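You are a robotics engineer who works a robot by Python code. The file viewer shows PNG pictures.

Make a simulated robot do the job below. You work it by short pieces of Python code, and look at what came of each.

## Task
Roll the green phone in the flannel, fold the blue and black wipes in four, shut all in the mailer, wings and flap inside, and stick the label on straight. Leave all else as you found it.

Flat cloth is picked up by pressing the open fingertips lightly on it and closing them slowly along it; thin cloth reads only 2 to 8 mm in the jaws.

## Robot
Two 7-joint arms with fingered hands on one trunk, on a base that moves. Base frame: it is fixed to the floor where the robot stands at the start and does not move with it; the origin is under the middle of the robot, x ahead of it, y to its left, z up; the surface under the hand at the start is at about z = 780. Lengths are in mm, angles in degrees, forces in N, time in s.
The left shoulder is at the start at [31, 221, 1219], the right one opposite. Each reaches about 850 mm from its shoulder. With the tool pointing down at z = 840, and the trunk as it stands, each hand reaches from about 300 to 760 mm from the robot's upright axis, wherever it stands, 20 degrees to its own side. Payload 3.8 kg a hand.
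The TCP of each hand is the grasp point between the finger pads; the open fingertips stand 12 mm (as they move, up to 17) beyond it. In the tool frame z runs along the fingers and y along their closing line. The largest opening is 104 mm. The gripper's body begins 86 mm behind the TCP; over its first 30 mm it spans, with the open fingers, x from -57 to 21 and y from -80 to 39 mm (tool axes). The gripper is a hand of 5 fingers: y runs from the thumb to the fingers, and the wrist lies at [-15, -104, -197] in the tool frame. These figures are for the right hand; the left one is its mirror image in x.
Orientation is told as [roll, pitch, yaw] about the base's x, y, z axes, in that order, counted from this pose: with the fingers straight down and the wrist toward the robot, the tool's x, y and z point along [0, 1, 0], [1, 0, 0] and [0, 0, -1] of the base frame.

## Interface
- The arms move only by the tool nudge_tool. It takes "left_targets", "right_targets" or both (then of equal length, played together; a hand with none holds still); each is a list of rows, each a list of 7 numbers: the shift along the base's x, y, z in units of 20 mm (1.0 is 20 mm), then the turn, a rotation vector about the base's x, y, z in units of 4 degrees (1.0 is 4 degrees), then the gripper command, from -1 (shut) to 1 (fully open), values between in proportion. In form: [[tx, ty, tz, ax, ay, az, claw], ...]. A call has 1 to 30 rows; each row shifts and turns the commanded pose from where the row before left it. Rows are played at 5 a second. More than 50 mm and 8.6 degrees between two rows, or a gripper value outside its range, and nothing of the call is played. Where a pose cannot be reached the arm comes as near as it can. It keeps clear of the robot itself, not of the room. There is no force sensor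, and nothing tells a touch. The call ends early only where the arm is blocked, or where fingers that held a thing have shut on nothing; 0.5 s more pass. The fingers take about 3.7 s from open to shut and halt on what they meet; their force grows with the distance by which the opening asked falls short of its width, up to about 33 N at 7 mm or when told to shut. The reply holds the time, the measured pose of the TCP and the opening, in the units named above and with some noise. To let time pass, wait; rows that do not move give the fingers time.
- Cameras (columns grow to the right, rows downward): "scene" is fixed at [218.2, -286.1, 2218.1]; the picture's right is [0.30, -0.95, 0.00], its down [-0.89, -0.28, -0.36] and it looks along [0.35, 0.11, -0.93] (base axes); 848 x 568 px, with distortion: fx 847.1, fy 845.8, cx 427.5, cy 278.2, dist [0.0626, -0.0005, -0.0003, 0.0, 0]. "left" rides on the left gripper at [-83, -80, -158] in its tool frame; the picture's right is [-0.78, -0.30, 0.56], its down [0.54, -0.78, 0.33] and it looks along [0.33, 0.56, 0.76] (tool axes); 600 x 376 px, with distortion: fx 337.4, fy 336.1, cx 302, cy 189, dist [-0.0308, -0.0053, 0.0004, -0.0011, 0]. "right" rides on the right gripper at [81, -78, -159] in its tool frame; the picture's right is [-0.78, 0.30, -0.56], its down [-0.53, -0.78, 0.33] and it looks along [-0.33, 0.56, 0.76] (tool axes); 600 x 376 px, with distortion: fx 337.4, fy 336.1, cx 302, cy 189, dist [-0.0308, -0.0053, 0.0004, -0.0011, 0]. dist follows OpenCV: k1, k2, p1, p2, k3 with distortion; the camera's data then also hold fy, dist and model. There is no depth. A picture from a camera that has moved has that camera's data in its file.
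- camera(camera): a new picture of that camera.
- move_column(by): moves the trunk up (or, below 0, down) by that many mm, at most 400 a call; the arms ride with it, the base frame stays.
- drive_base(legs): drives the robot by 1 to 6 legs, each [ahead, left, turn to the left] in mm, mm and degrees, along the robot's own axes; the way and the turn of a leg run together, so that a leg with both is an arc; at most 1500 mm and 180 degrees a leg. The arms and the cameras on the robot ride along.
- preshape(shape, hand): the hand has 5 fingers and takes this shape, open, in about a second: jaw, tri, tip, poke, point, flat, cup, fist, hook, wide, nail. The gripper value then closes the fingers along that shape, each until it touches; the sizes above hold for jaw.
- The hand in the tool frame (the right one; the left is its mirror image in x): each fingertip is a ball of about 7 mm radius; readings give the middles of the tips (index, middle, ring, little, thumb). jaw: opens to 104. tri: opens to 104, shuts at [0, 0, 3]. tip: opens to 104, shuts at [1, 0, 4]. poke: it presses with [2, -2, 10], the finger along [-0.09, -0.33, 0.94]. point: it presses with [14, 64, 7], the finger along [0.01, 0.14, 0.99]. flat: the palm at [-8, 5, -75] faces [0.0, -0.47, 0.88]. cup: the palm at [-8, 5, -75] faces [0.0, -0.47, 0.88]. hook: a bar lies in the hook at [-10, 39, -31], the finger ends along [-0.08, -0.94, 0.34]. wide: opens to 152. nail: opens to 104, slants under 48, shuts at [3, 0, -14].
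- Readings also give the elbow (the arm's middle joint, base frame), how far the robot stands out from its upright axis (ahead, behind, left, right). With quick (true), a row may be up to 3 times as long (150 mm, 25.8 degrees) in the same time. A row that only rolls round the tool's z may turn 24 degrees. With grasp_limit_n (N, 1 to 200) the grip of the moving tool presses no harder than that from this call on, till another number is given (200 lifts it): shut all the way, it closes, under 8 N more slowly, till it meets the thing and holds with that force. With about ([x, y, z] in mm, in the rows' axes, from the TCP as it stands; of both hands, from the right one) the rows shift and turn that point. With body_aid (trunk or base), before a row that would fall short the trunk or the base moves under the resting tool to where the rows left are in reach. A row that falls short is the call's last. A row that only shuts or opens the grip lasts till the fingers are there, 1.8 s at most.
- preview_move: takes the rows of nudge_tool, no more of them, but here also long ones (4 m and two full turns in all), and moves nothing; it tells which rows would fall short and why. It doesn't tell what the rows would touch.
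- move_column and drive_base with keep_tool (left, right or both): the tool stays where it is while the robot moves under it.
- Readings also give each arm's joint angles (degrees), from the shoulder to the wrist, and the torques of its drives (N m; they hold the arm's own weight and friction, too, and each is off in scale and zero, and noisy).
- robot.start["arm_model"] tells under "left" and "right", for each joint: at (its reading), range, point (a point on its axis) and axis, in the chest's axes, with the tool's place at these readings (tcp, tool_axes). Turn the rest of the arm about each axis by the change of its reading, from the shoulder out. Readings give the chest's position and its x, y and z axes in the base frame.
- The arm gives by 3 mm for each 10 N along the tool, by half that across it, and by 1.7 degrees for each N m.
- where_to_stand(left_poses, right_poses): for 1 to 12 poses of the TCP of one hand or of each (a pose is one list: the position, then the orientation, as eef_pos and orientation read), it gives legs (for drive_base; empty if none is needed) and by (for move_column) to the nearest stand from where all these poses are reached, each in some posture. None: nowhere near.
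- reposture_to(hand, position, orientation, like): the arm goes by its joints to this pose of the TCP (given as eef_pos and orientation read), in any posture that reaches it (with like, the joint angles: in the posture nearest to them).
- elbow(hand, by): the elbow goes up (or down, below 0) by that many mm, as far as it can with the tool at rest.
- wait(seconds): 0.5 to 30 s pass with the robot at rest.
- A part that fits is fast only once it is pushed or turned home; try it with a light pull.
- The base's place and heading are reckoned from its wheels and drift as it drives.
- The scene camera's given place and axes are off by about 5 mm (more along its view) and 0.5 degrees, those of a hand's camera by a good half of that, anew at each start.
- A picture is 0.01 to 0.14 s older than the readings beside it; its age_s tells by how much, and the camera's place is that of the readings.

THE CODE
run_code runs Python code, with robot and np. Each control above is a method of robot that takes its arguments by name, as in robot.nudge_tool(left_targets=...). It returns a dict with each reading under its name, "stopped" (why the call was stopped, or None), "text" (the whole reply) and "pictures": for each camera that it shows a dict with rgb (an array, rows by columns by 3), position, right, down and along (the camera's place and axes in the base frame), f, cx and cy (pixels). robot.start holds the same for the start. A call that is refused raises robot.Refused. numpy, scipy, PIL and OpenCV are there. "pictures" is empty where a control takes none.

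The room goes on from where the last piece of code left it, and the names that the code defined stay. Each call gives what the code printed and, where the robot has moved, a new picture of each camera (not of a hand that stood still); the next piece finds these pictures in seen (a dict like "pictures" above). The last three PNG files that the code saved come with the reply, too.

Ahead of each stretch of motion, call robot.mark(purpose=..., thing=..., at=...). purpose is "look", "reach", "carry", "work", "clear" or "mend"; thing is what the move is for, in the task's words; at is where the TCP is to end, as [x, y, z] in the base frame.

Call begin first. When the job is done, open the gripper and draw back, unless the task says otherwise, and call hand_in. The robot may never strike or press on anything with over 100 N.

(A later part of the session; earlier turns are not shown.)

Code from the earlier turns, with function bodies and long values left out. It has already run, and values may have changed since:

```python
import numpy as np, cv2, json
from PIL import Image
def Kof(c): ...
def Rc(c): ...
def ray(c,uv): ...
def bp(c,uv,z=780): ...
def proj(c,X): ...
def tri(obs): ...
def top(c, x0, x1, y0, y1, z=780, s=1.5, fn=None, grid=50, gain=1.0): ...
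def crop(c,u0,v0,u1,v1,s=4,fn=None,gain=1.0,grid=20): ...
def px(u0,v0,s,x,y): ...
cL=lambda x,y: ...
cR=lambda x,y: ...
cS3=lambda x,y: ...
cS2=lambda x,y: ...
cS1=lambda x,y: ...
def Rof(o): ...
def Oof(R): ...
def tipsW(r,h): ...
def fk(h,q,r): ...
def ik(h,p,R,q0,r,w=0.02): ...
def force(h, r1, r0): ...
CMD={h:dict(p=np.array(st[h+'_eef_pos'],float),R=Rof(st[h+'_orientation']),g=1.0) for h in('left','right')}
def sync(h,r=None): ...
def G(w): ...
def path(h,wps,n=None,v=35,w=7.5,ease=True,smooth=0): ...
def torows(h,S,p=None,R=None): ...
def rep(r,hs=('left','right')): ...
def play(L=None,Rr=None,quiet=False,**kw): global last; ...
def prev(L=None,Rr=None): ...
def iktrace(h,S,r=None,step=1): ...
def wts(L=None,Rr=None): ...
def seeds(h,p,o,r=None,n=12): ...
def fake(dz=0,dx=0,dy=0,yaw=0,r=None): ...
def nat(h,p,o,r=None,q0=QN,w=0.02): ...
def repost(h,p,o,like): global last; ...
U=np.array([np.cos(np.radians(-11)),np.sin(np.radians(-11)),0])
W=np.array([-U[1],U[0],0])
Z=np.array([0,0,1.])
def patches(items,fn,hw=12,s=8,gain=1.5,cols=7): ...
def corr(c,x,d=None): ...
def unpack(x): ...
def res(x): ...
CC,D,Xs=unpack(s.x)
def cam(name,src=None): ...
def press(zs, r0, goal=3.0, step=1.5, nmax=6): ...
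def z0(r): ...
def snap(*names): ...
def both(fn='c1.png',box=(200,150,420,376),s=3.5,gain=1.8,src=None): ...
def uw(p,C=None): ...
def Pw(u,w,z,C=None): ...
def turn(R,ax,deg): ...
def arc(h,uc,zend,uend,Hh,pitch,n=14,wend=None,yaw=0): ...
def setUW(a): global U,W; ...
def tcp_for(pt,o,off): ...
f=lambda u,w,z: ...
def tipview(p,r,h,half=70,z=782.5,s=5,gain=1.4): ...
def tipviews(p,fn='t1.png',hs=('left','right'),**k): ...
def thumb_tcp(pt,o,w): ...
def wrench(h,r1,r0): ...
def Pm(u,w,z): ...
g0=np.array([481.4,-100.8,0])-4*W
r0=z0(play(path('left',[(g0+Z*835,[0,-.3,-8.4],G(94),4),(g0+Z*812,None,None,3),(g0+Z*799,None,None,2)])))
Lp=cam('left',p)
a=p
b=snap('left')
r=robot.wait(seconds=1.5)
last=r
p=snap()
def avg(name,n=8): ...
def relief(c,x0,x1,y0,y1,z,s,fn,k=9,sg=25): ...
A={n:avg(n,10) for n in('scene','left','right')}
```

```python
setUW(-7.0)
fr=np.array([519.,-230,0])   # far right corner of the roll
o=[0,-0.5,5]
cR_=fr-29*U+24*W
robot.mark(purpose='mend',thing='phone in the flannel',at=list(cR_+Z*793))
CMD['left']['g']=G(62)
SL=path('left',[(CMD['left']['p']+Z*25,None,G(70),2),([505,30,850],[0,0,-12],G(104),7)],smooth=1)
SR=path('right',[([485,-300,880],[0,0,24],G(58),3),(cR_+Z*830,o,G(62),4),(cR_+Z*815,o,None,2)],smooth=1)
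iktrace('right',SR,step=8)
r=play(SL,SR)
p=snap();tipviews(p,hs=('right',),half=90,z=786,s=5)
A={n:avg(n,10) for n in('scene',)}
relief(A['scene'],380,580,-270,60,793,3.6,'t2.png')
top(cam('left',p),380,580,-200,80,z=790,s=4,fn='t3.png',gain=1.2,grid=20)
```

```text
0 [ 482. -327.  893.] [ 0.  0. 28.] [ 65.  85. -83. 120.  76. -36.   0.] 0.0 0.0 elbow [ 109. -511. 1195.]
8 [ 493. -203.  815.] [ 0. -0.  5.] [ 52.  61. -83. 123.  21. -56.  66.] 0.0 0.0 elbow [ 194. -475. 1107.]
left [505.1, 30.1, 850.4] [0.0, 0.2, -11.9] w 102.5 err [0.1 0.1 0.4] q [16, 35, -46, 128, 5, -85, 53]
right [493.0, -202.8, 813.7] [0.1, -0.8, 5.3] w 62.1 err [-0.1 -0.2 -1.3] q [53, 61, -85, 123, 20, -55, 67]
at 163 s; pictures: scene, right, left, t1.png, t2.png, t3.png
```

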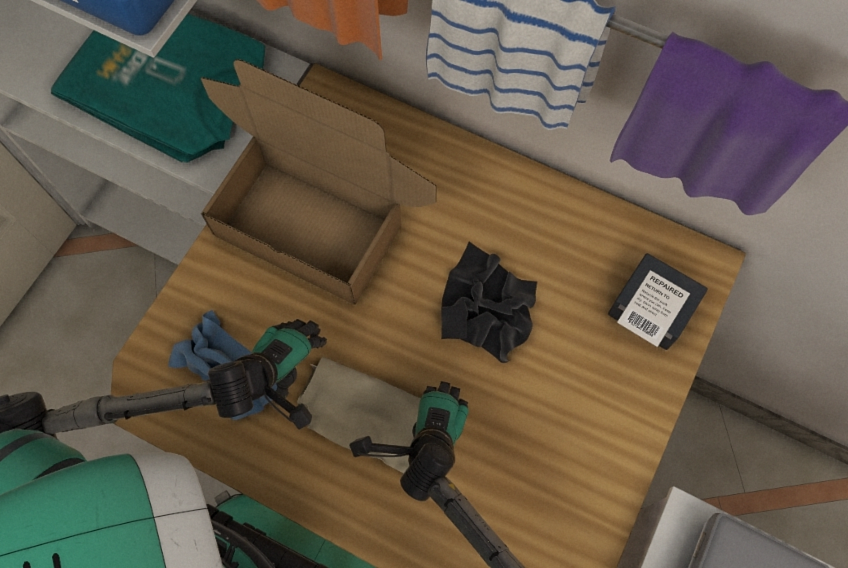

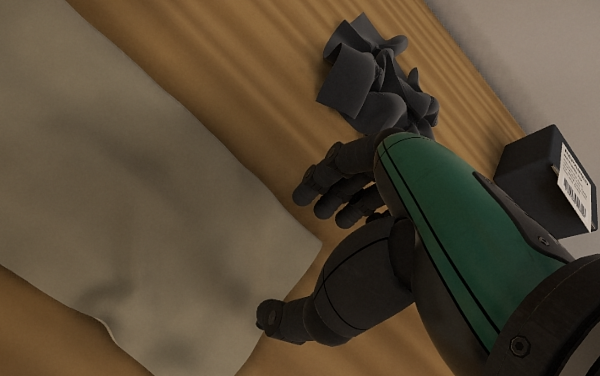

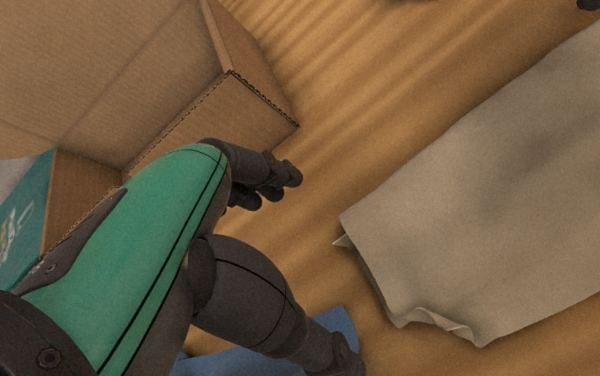

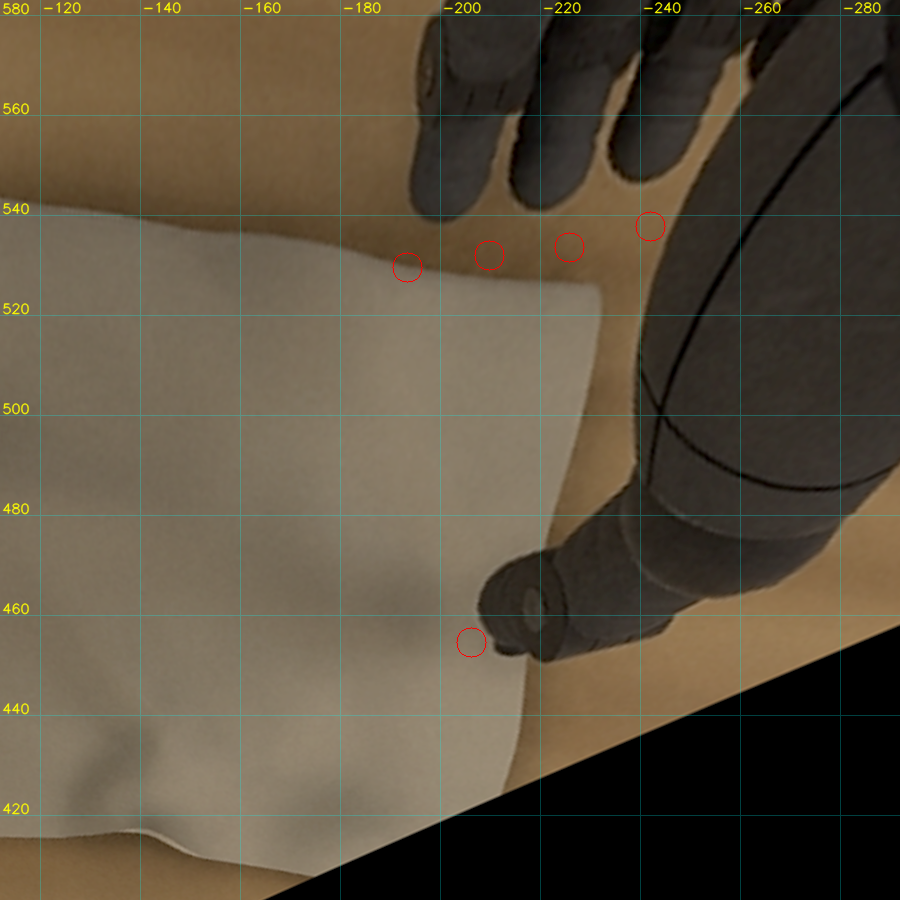

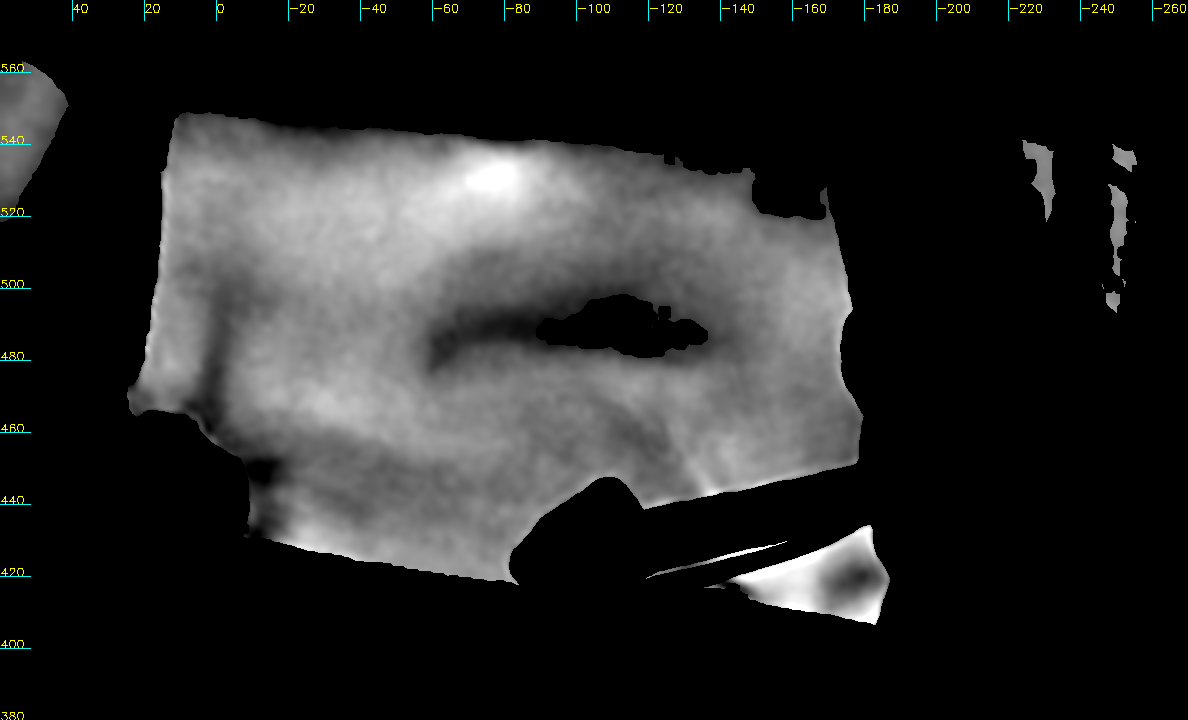

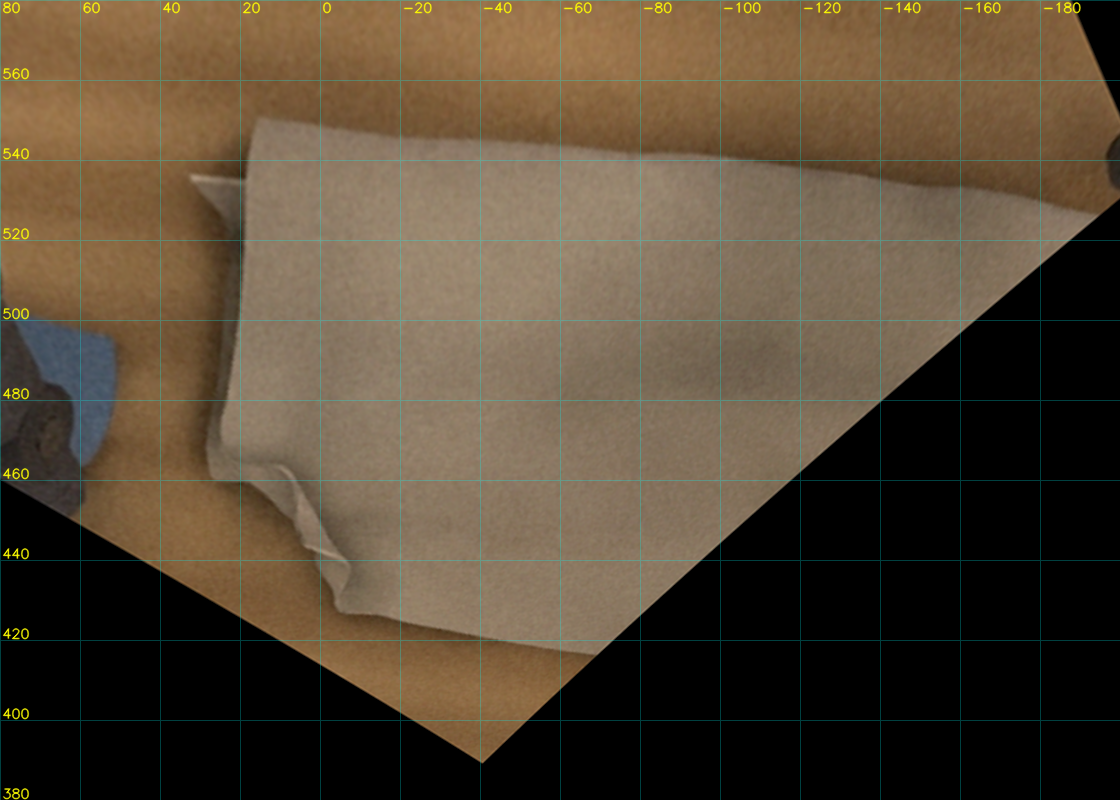

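```python
o=[0,0,-9];cR_=np.array([498.5,-204.5,0])
r0=z0(play(Rr=path('right',[(cR_+Z*806,o,None,3),(cR_+Z*799,None,None,1)])))
r=press({'right':791},r0,goal=4,step=1,nmax=3)
print(tipsW(r,'right').round(1).tolist());a=snap('right')
r=play(Rr=path('right',[(None,None,G(30),9)]),grasp_limit_n=25);print(force('right',r,r0))
b=snap('right')
r=play(Rr=path('right',[(None,None,-1,8),(None,None,-1,1)]));print(force('right',r,r0),r['right_fingertips'])
p=snap();Image.fromarray(np.hstack([crop(x['right'],140,120,400,376,2.2,None,1.8) for x in(a,b,p)])).save('c1.png')
```

```text
right [498.4, -205.3, 798.2] [0.1, -0.1, -8.9] w 62.1 err [-0.1 -0.8 -0.8] q [50, 56, -83, 120, 15, -66, 80]
right 791 e 2.2 F [-1.6 -1.1  4.8]
[[536.8, -205.0, 788.7], [535.1, -221.5, 788.1], [532.7, -237.4, 792.3], [533.0, -254.2, 803.9], [460.9, -198.9, 789.5]]
right [498.4, -205.1, 791.0] [0.1, 0.0, -8.8] w 26.1 err [-0.1 -0.6  0. ] q [49, 55, -83, 119, 15, -65, 80]
[-0.27585471 -0.42361568  2.57199257]
right [498.9, -204.9, 791.4] [0.1, -0.2, -8.9] w 6.9 err [ 0.4 -0.4  0.4] q [49, 55, -83, 119, 14, -65, 80]
[-0.74143719 -0.72856553  3.46819432] [[7.8, 10.8, 3.6], [-11.1, 10.5, 3.8], [-28.5, 6.0, 1.0], [-43.2, 7.8, -12.7], [1.5, -4.1, 0.8]]
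at 172 s; pictures: scene, right, c1.png
```

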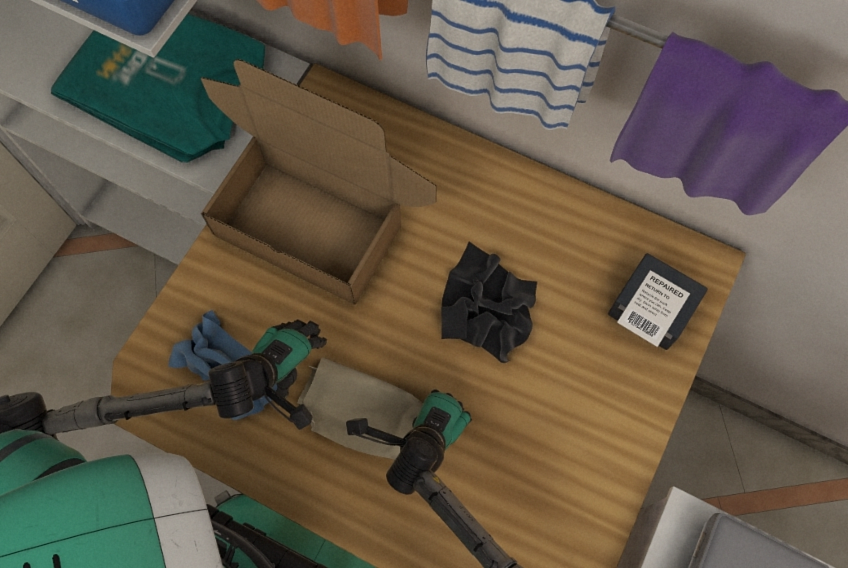

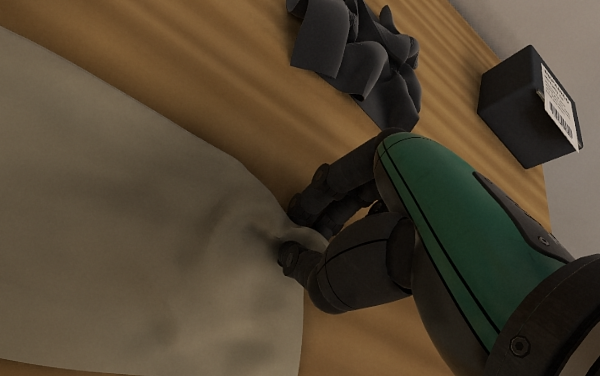

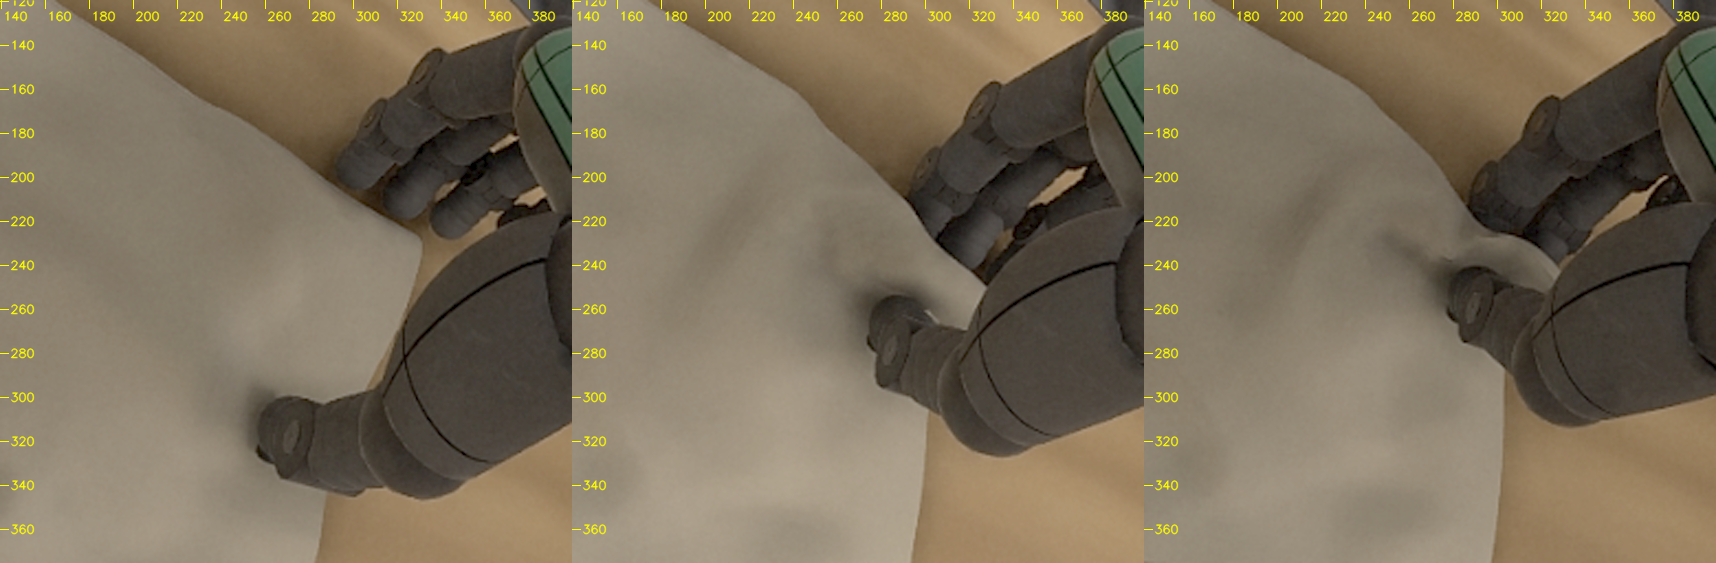

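```python
Rp=cam('right',p);print(bp(Rp,[(232,190),(205,225),(183,265),(236,158)],793).round(1))
r0=last
r=play(Rr=path('right',[([498,-203,805],[0,0,0],None,3),([496,-198,832],[0,0,48],None,8)]))
print(force('right',r,r0))
p=snap();A={n:avg(n,6) for n in('scene',)}
top(cam('scene',p),380,580,-270,60,z=800,s=3.6,fn='t1.png',gain=1.3,grid=20)
crop(p['right'],0,0,420,376,2.8,'c1.png',1.6)
```

```text
[[ 516.  -157.4  793. ]
 [ 491.5 -149.8  793. ]
 [ 469.3 -146.2  793. ]
 [ 535.9 -153.8  793. ]]
right [497.4, -198.3, 831.4] [-0.1, -0.2, 47.9] w 1.7 err [ 1.4 -0.3 -0.6] q [69, 64, -95, 114, 70, -33, -4]
[-5.15715423 -1.24713658 -0.30540287]
at 174 s; pictures: scene, right, t1.png, c1.png
```

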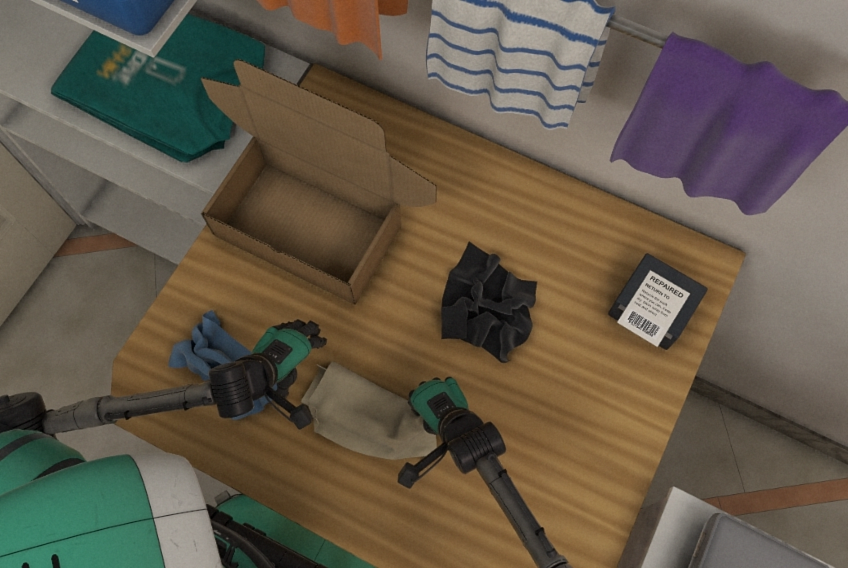

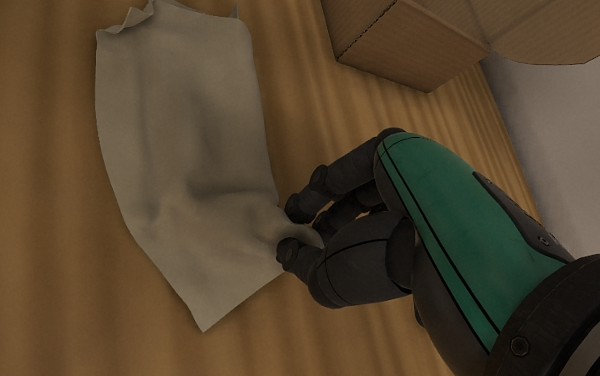

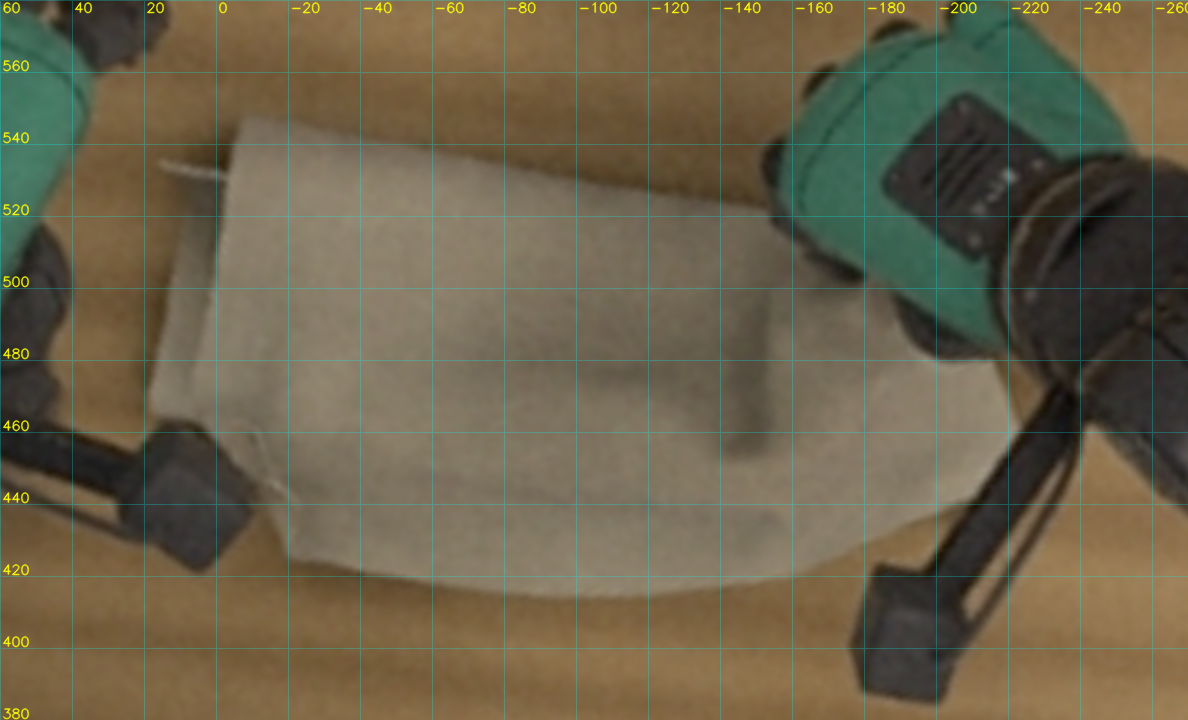

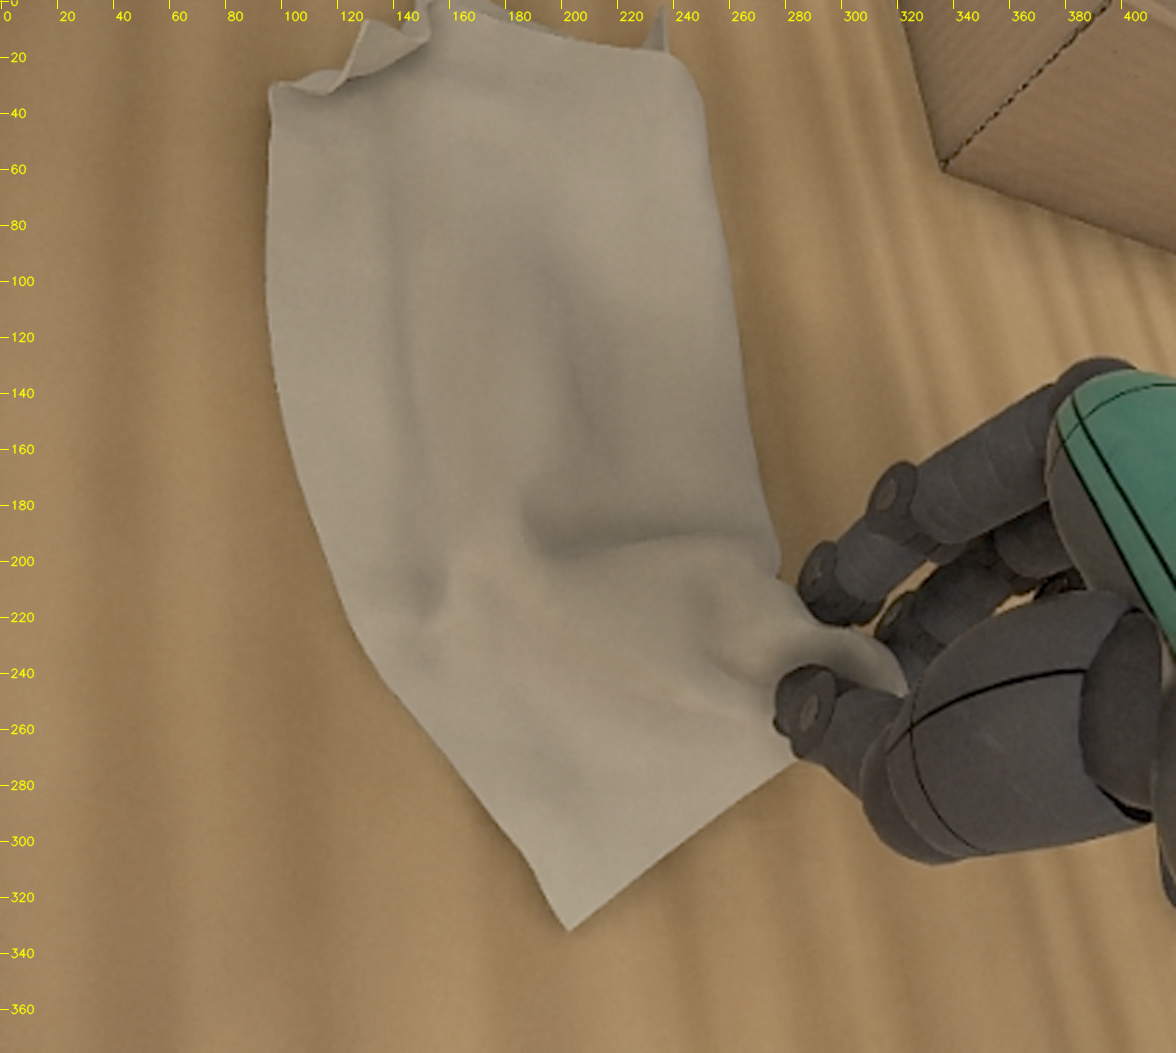

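```python
P11=p
crop(p['left'],300,0,600,376,3.4,'c1.png',1.2)
im1=top(cam('left',p),400,580,-230,50,z=795,s=4,gain=1.2,grid=20);im2=top(cam('right',p),400,580,-230,50,z=795,s=4,gain=1.5,grid=20)
Image.fromarray(np.vstack([im1,im2])).save('t1.png')
print(last['right_joint torques'],r0['right_joint torques'])
```

```text
[10.21, 2.28, 6.53, 2.31, 0.16, 0.84, -0.1] [8.25, 3.02, 4.32, 3.26, -0.32, -0.02, -0.11]
at 174 s; pictures: c1.png, t1.png
```

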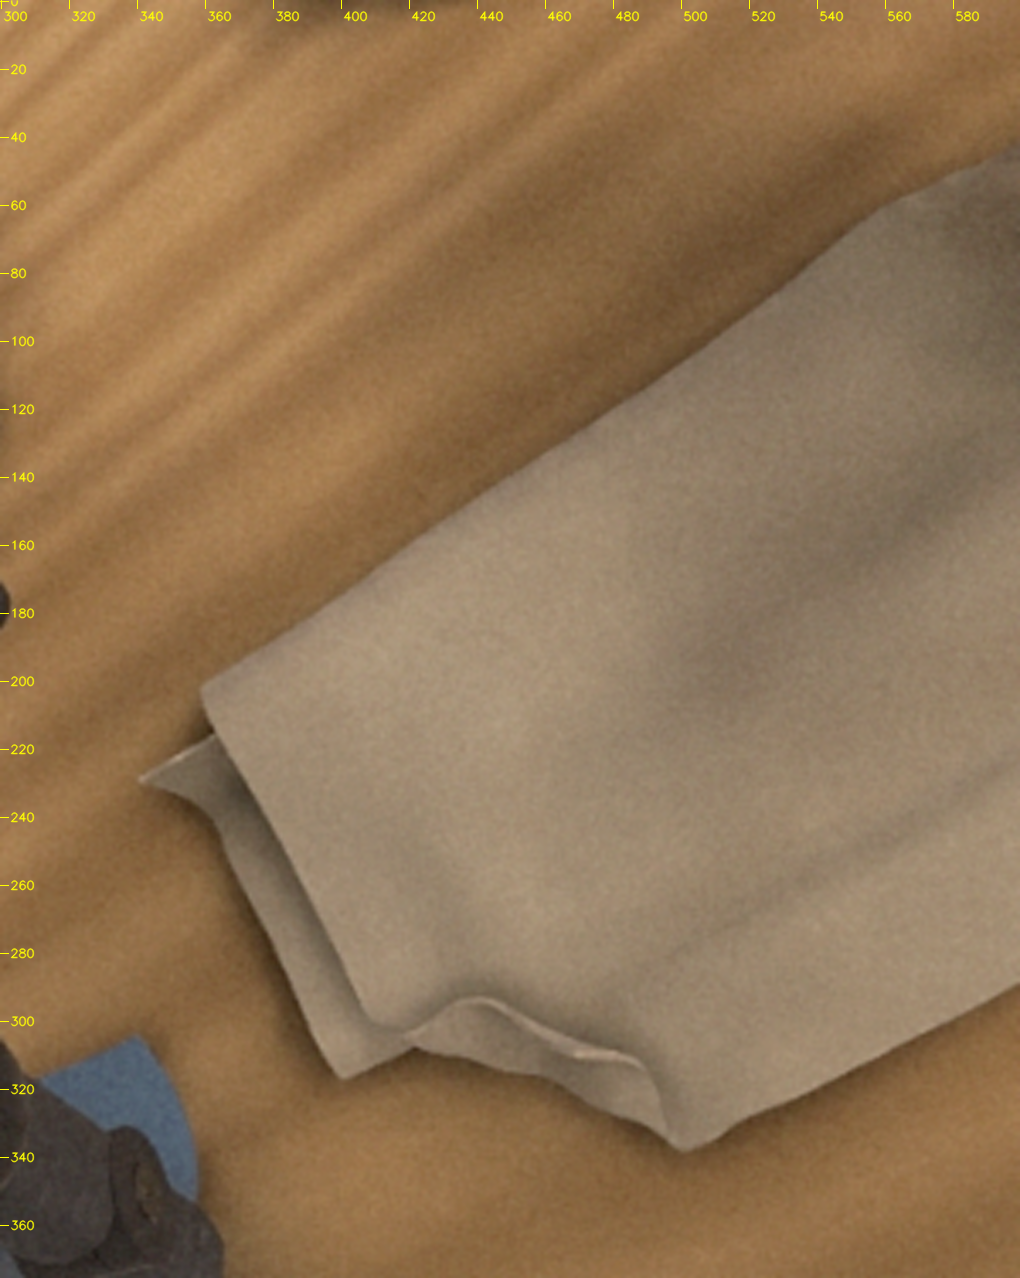

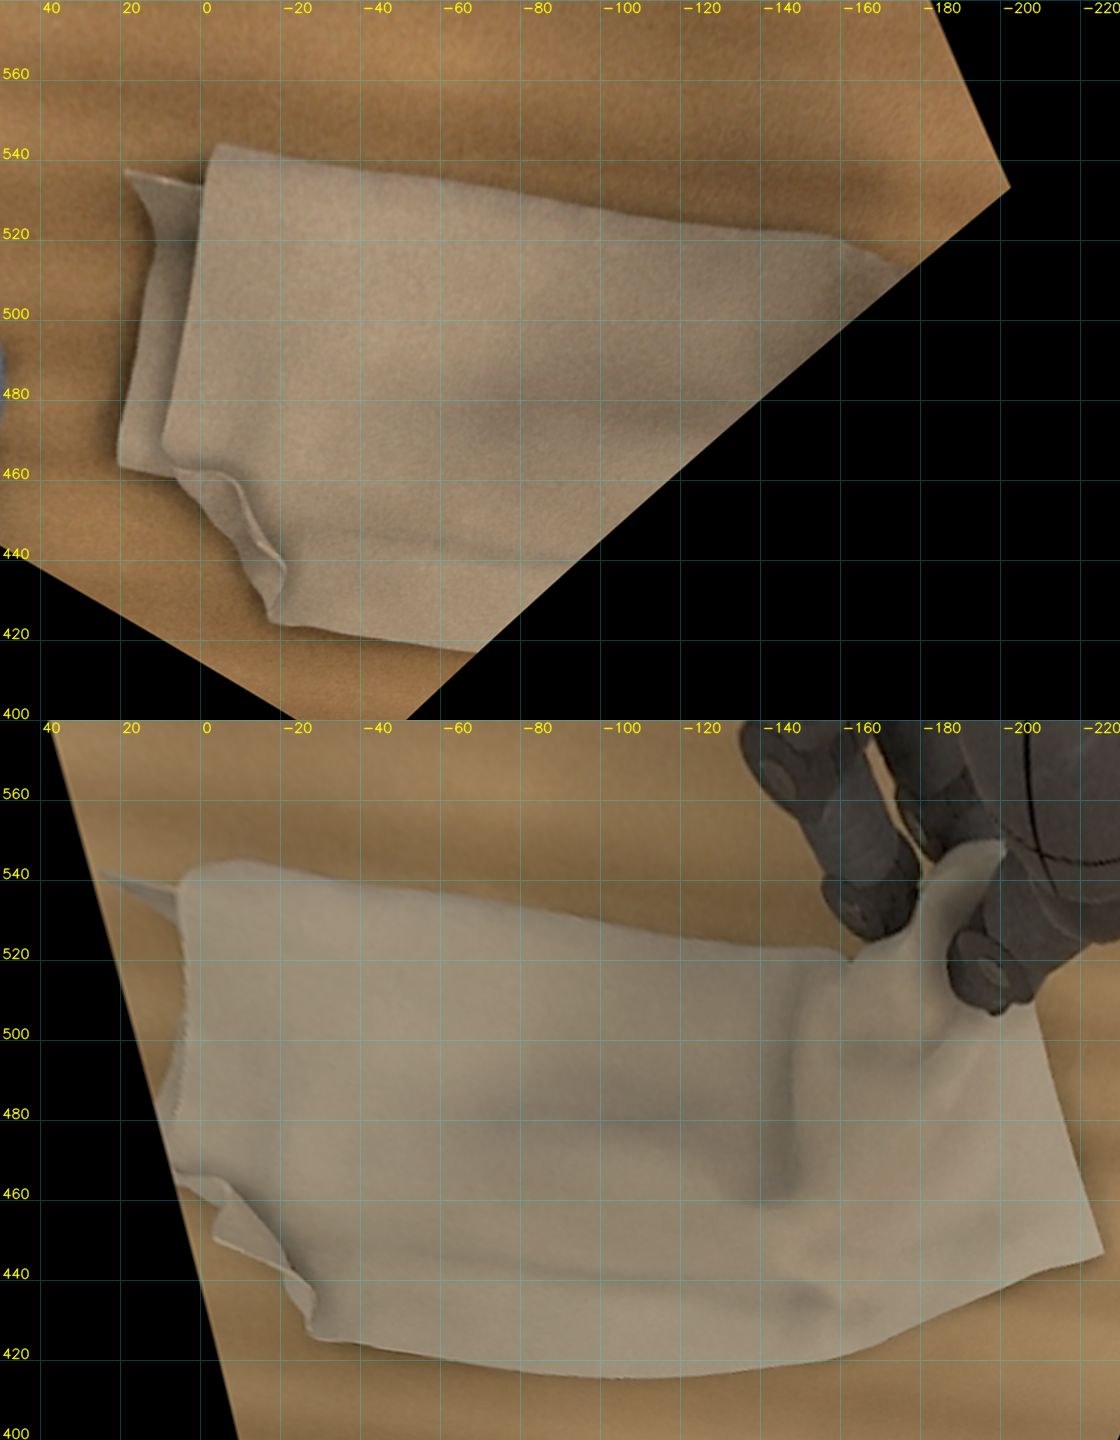

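```python
r=play(Rr=path('right',[([496,-201,845],None,None,4)]))
p=snap();P12=p
im1=top(cam('left',p),400,580,-230,50,z=795,s=4,gain=1.2,grid=20);im2=top(cam('right',p),400,580,-230,50,z=795,s=4,gain=1.5,grid=20)
Image.fromarray(np.vstack([im1,im2])).save('t1.png')
top(cam('scene',p),380,580,-270,60,z=795,s=3.6,fn='t2.png',gain=1.3,grid=20)
```

```text
right [496.2, -202.4, 844.2] [-0.1, -0.2, 47.8] w 1.6 err [ 0.2 -1.4 -0.8] q [70, 65, -94, 115, 71, -34, -4]
at 176 s; pictures: scene, right, t1.png, t2.png
```

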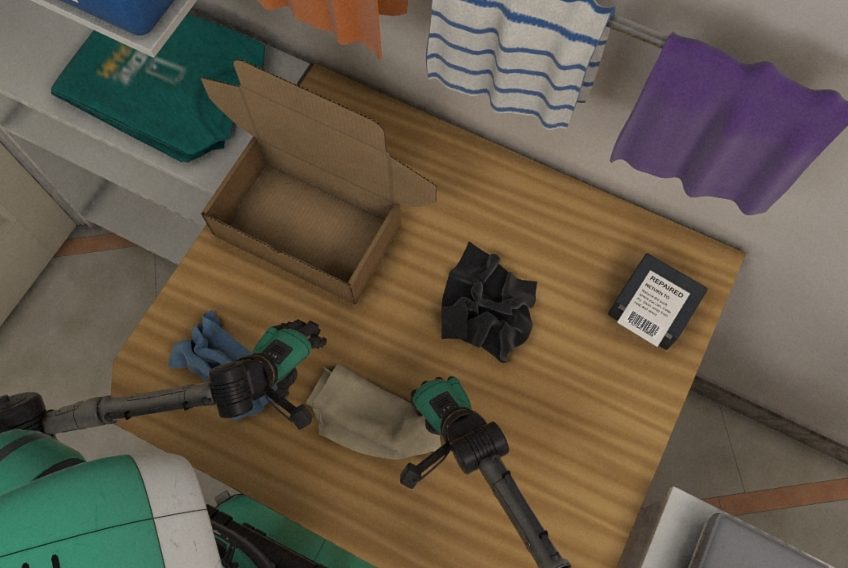

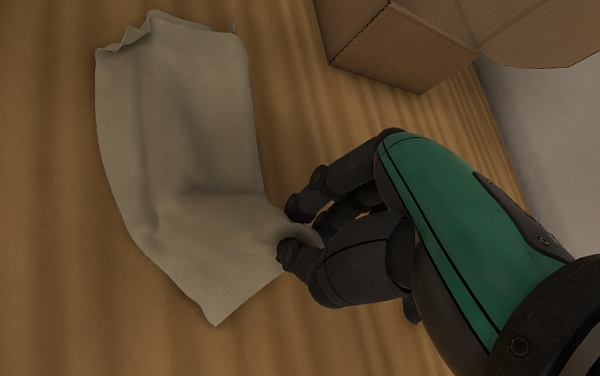

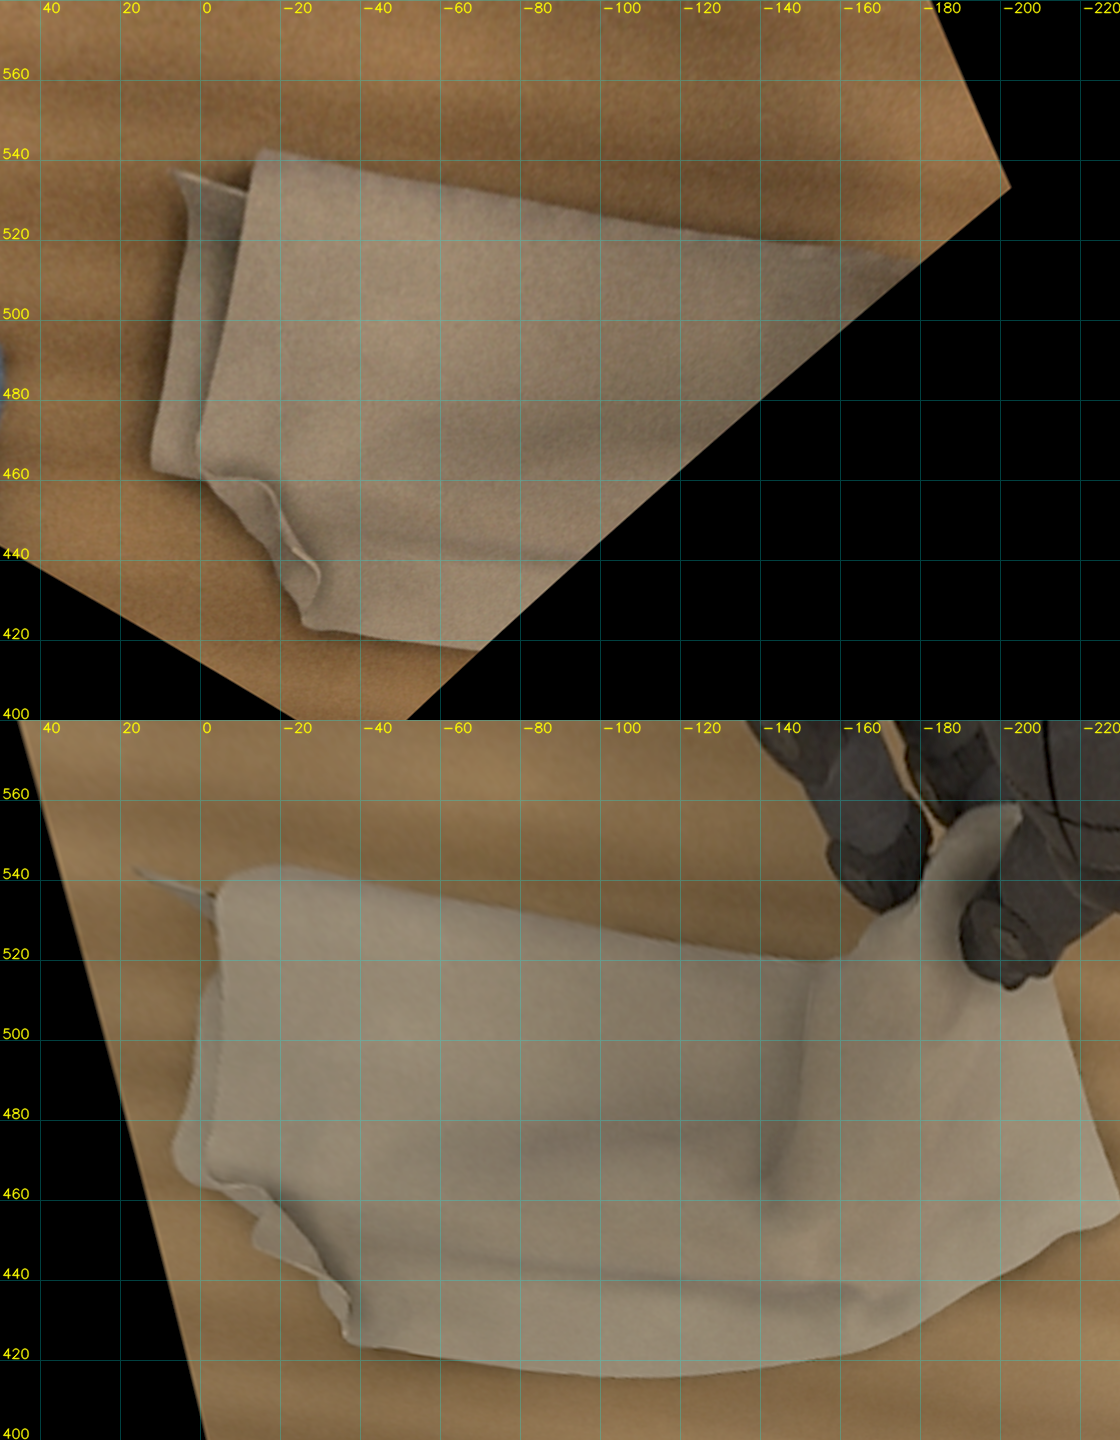

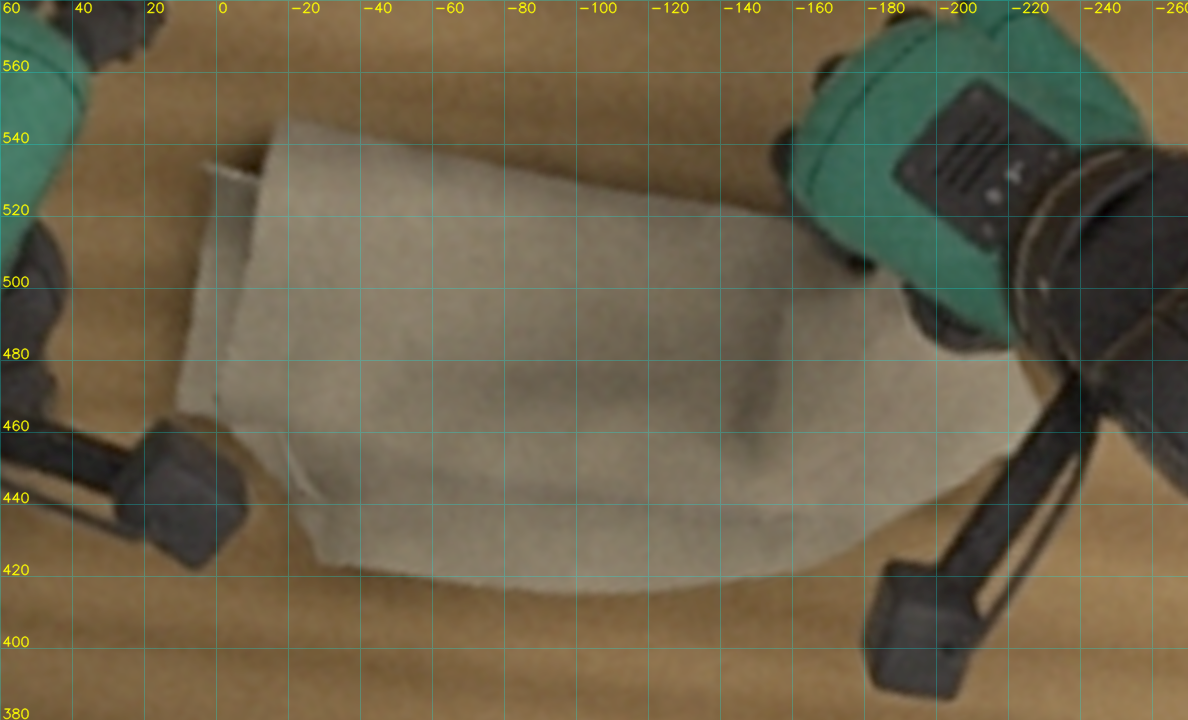

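```python
robot.mark(purpose='mend',thing='flannel',at=[499,3,793])
tL=np.array([498.,3,0]);o=[0,0,-8]
SL=path('left',[(tL+[2,14,835],o,G(66),5),(tL+Z*815,o,G(44),5),(None,None,None,1)],smooth=1)
SR=path('right',[([497,-205,812],None,None,5),([497,-207,803],None,None,2)])
r=play(SL,SR);p=snap()
tipviews(p,hs=('left',),half=70,z=786,s=6)
```

```text
left [498.3, 2.5, 815.3] [0.1, 0.3, -7.9] w 41.1 err [ 0.3 -0.5  0.3] q [16, 29, -51, 121, -4, -84, 58]
right [497.5, -207.9, 802.1] [-0.1, -0.2, 47.9] w 1.3 err [ 0.5 -0.9 -0.9] q [68, 62, -97, 110, 71, -29, -6]
at 178 s; pictures: scene, right, left, t1.png
```

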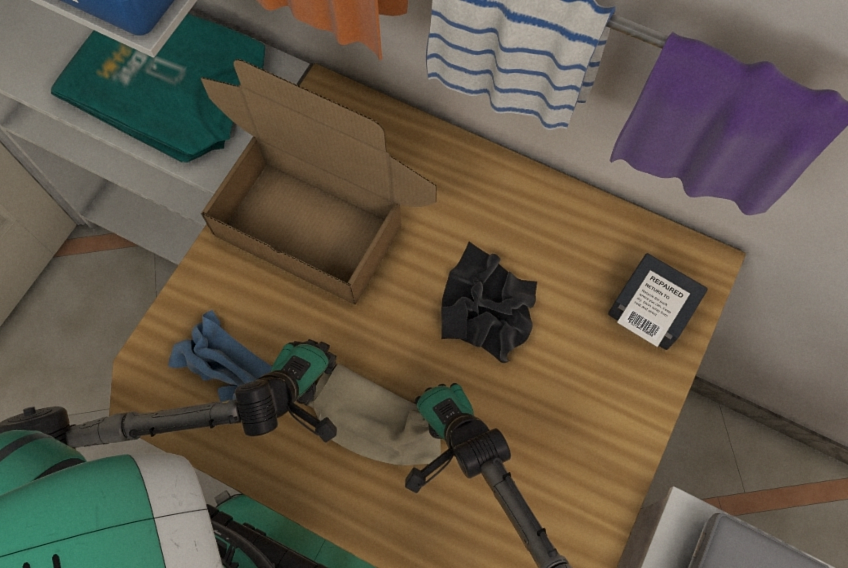

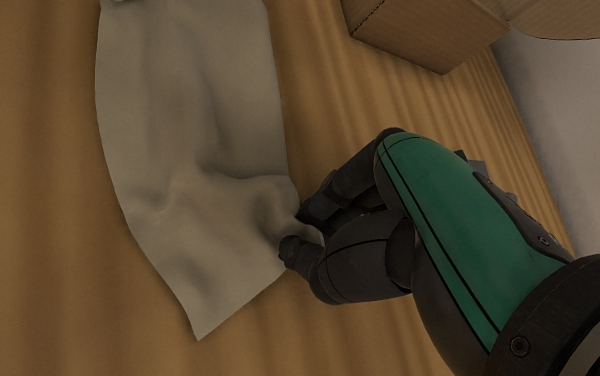

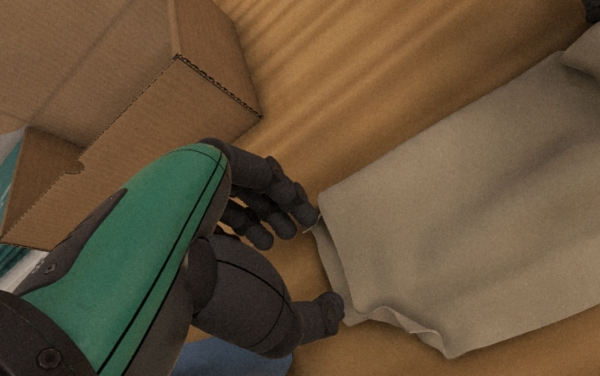

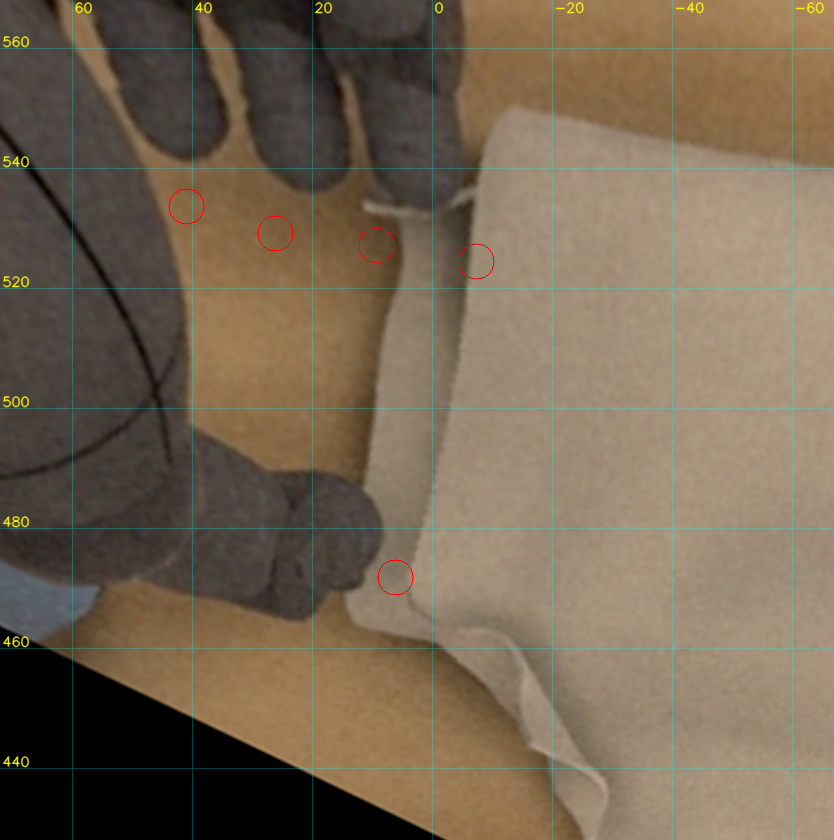

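```python
r0=z0(play(path('left',[(tL+[0,-2,806],None,None,2)])))
for z in(800,795,791):
    r=play(path('left',[(tL+[0,-2,z],None,None,2)]));F=force('left',r,r0);print(F.round(1),tipsW(r,'left').round(1).tolist())
    if F[2]>2.5 or r['left_eef_pos'][2]-z>1.5:break
p=snap('left');crop(p['left'],240,120,480,376,4,'c1.png',1.4)
```

```text
left [497.8, 1.0, 805.4] [0.1, 0.3, -7.9] w 43.5 err [-0.2  0.  -0.6] q [15, 28, -52, 120, -4, -83, 58]
left [498.3, 0.8, 801.0] [0.1, 0.2, -7.9] w 43.4 err [ 0.3 -0.2  1. ] q [15, 28, -52, 119, -5, -82, 58]
[0.  1.1 3.2] [[526.5, -9.1, 796.6], [528.3, 8.2, 796.6], [531.7, 24.4, 800.8], [535.5, 38.3, 812.6], [469.0, 4.8, 798.8]]
at 180 s; pictures: scene, left, c1.png
```

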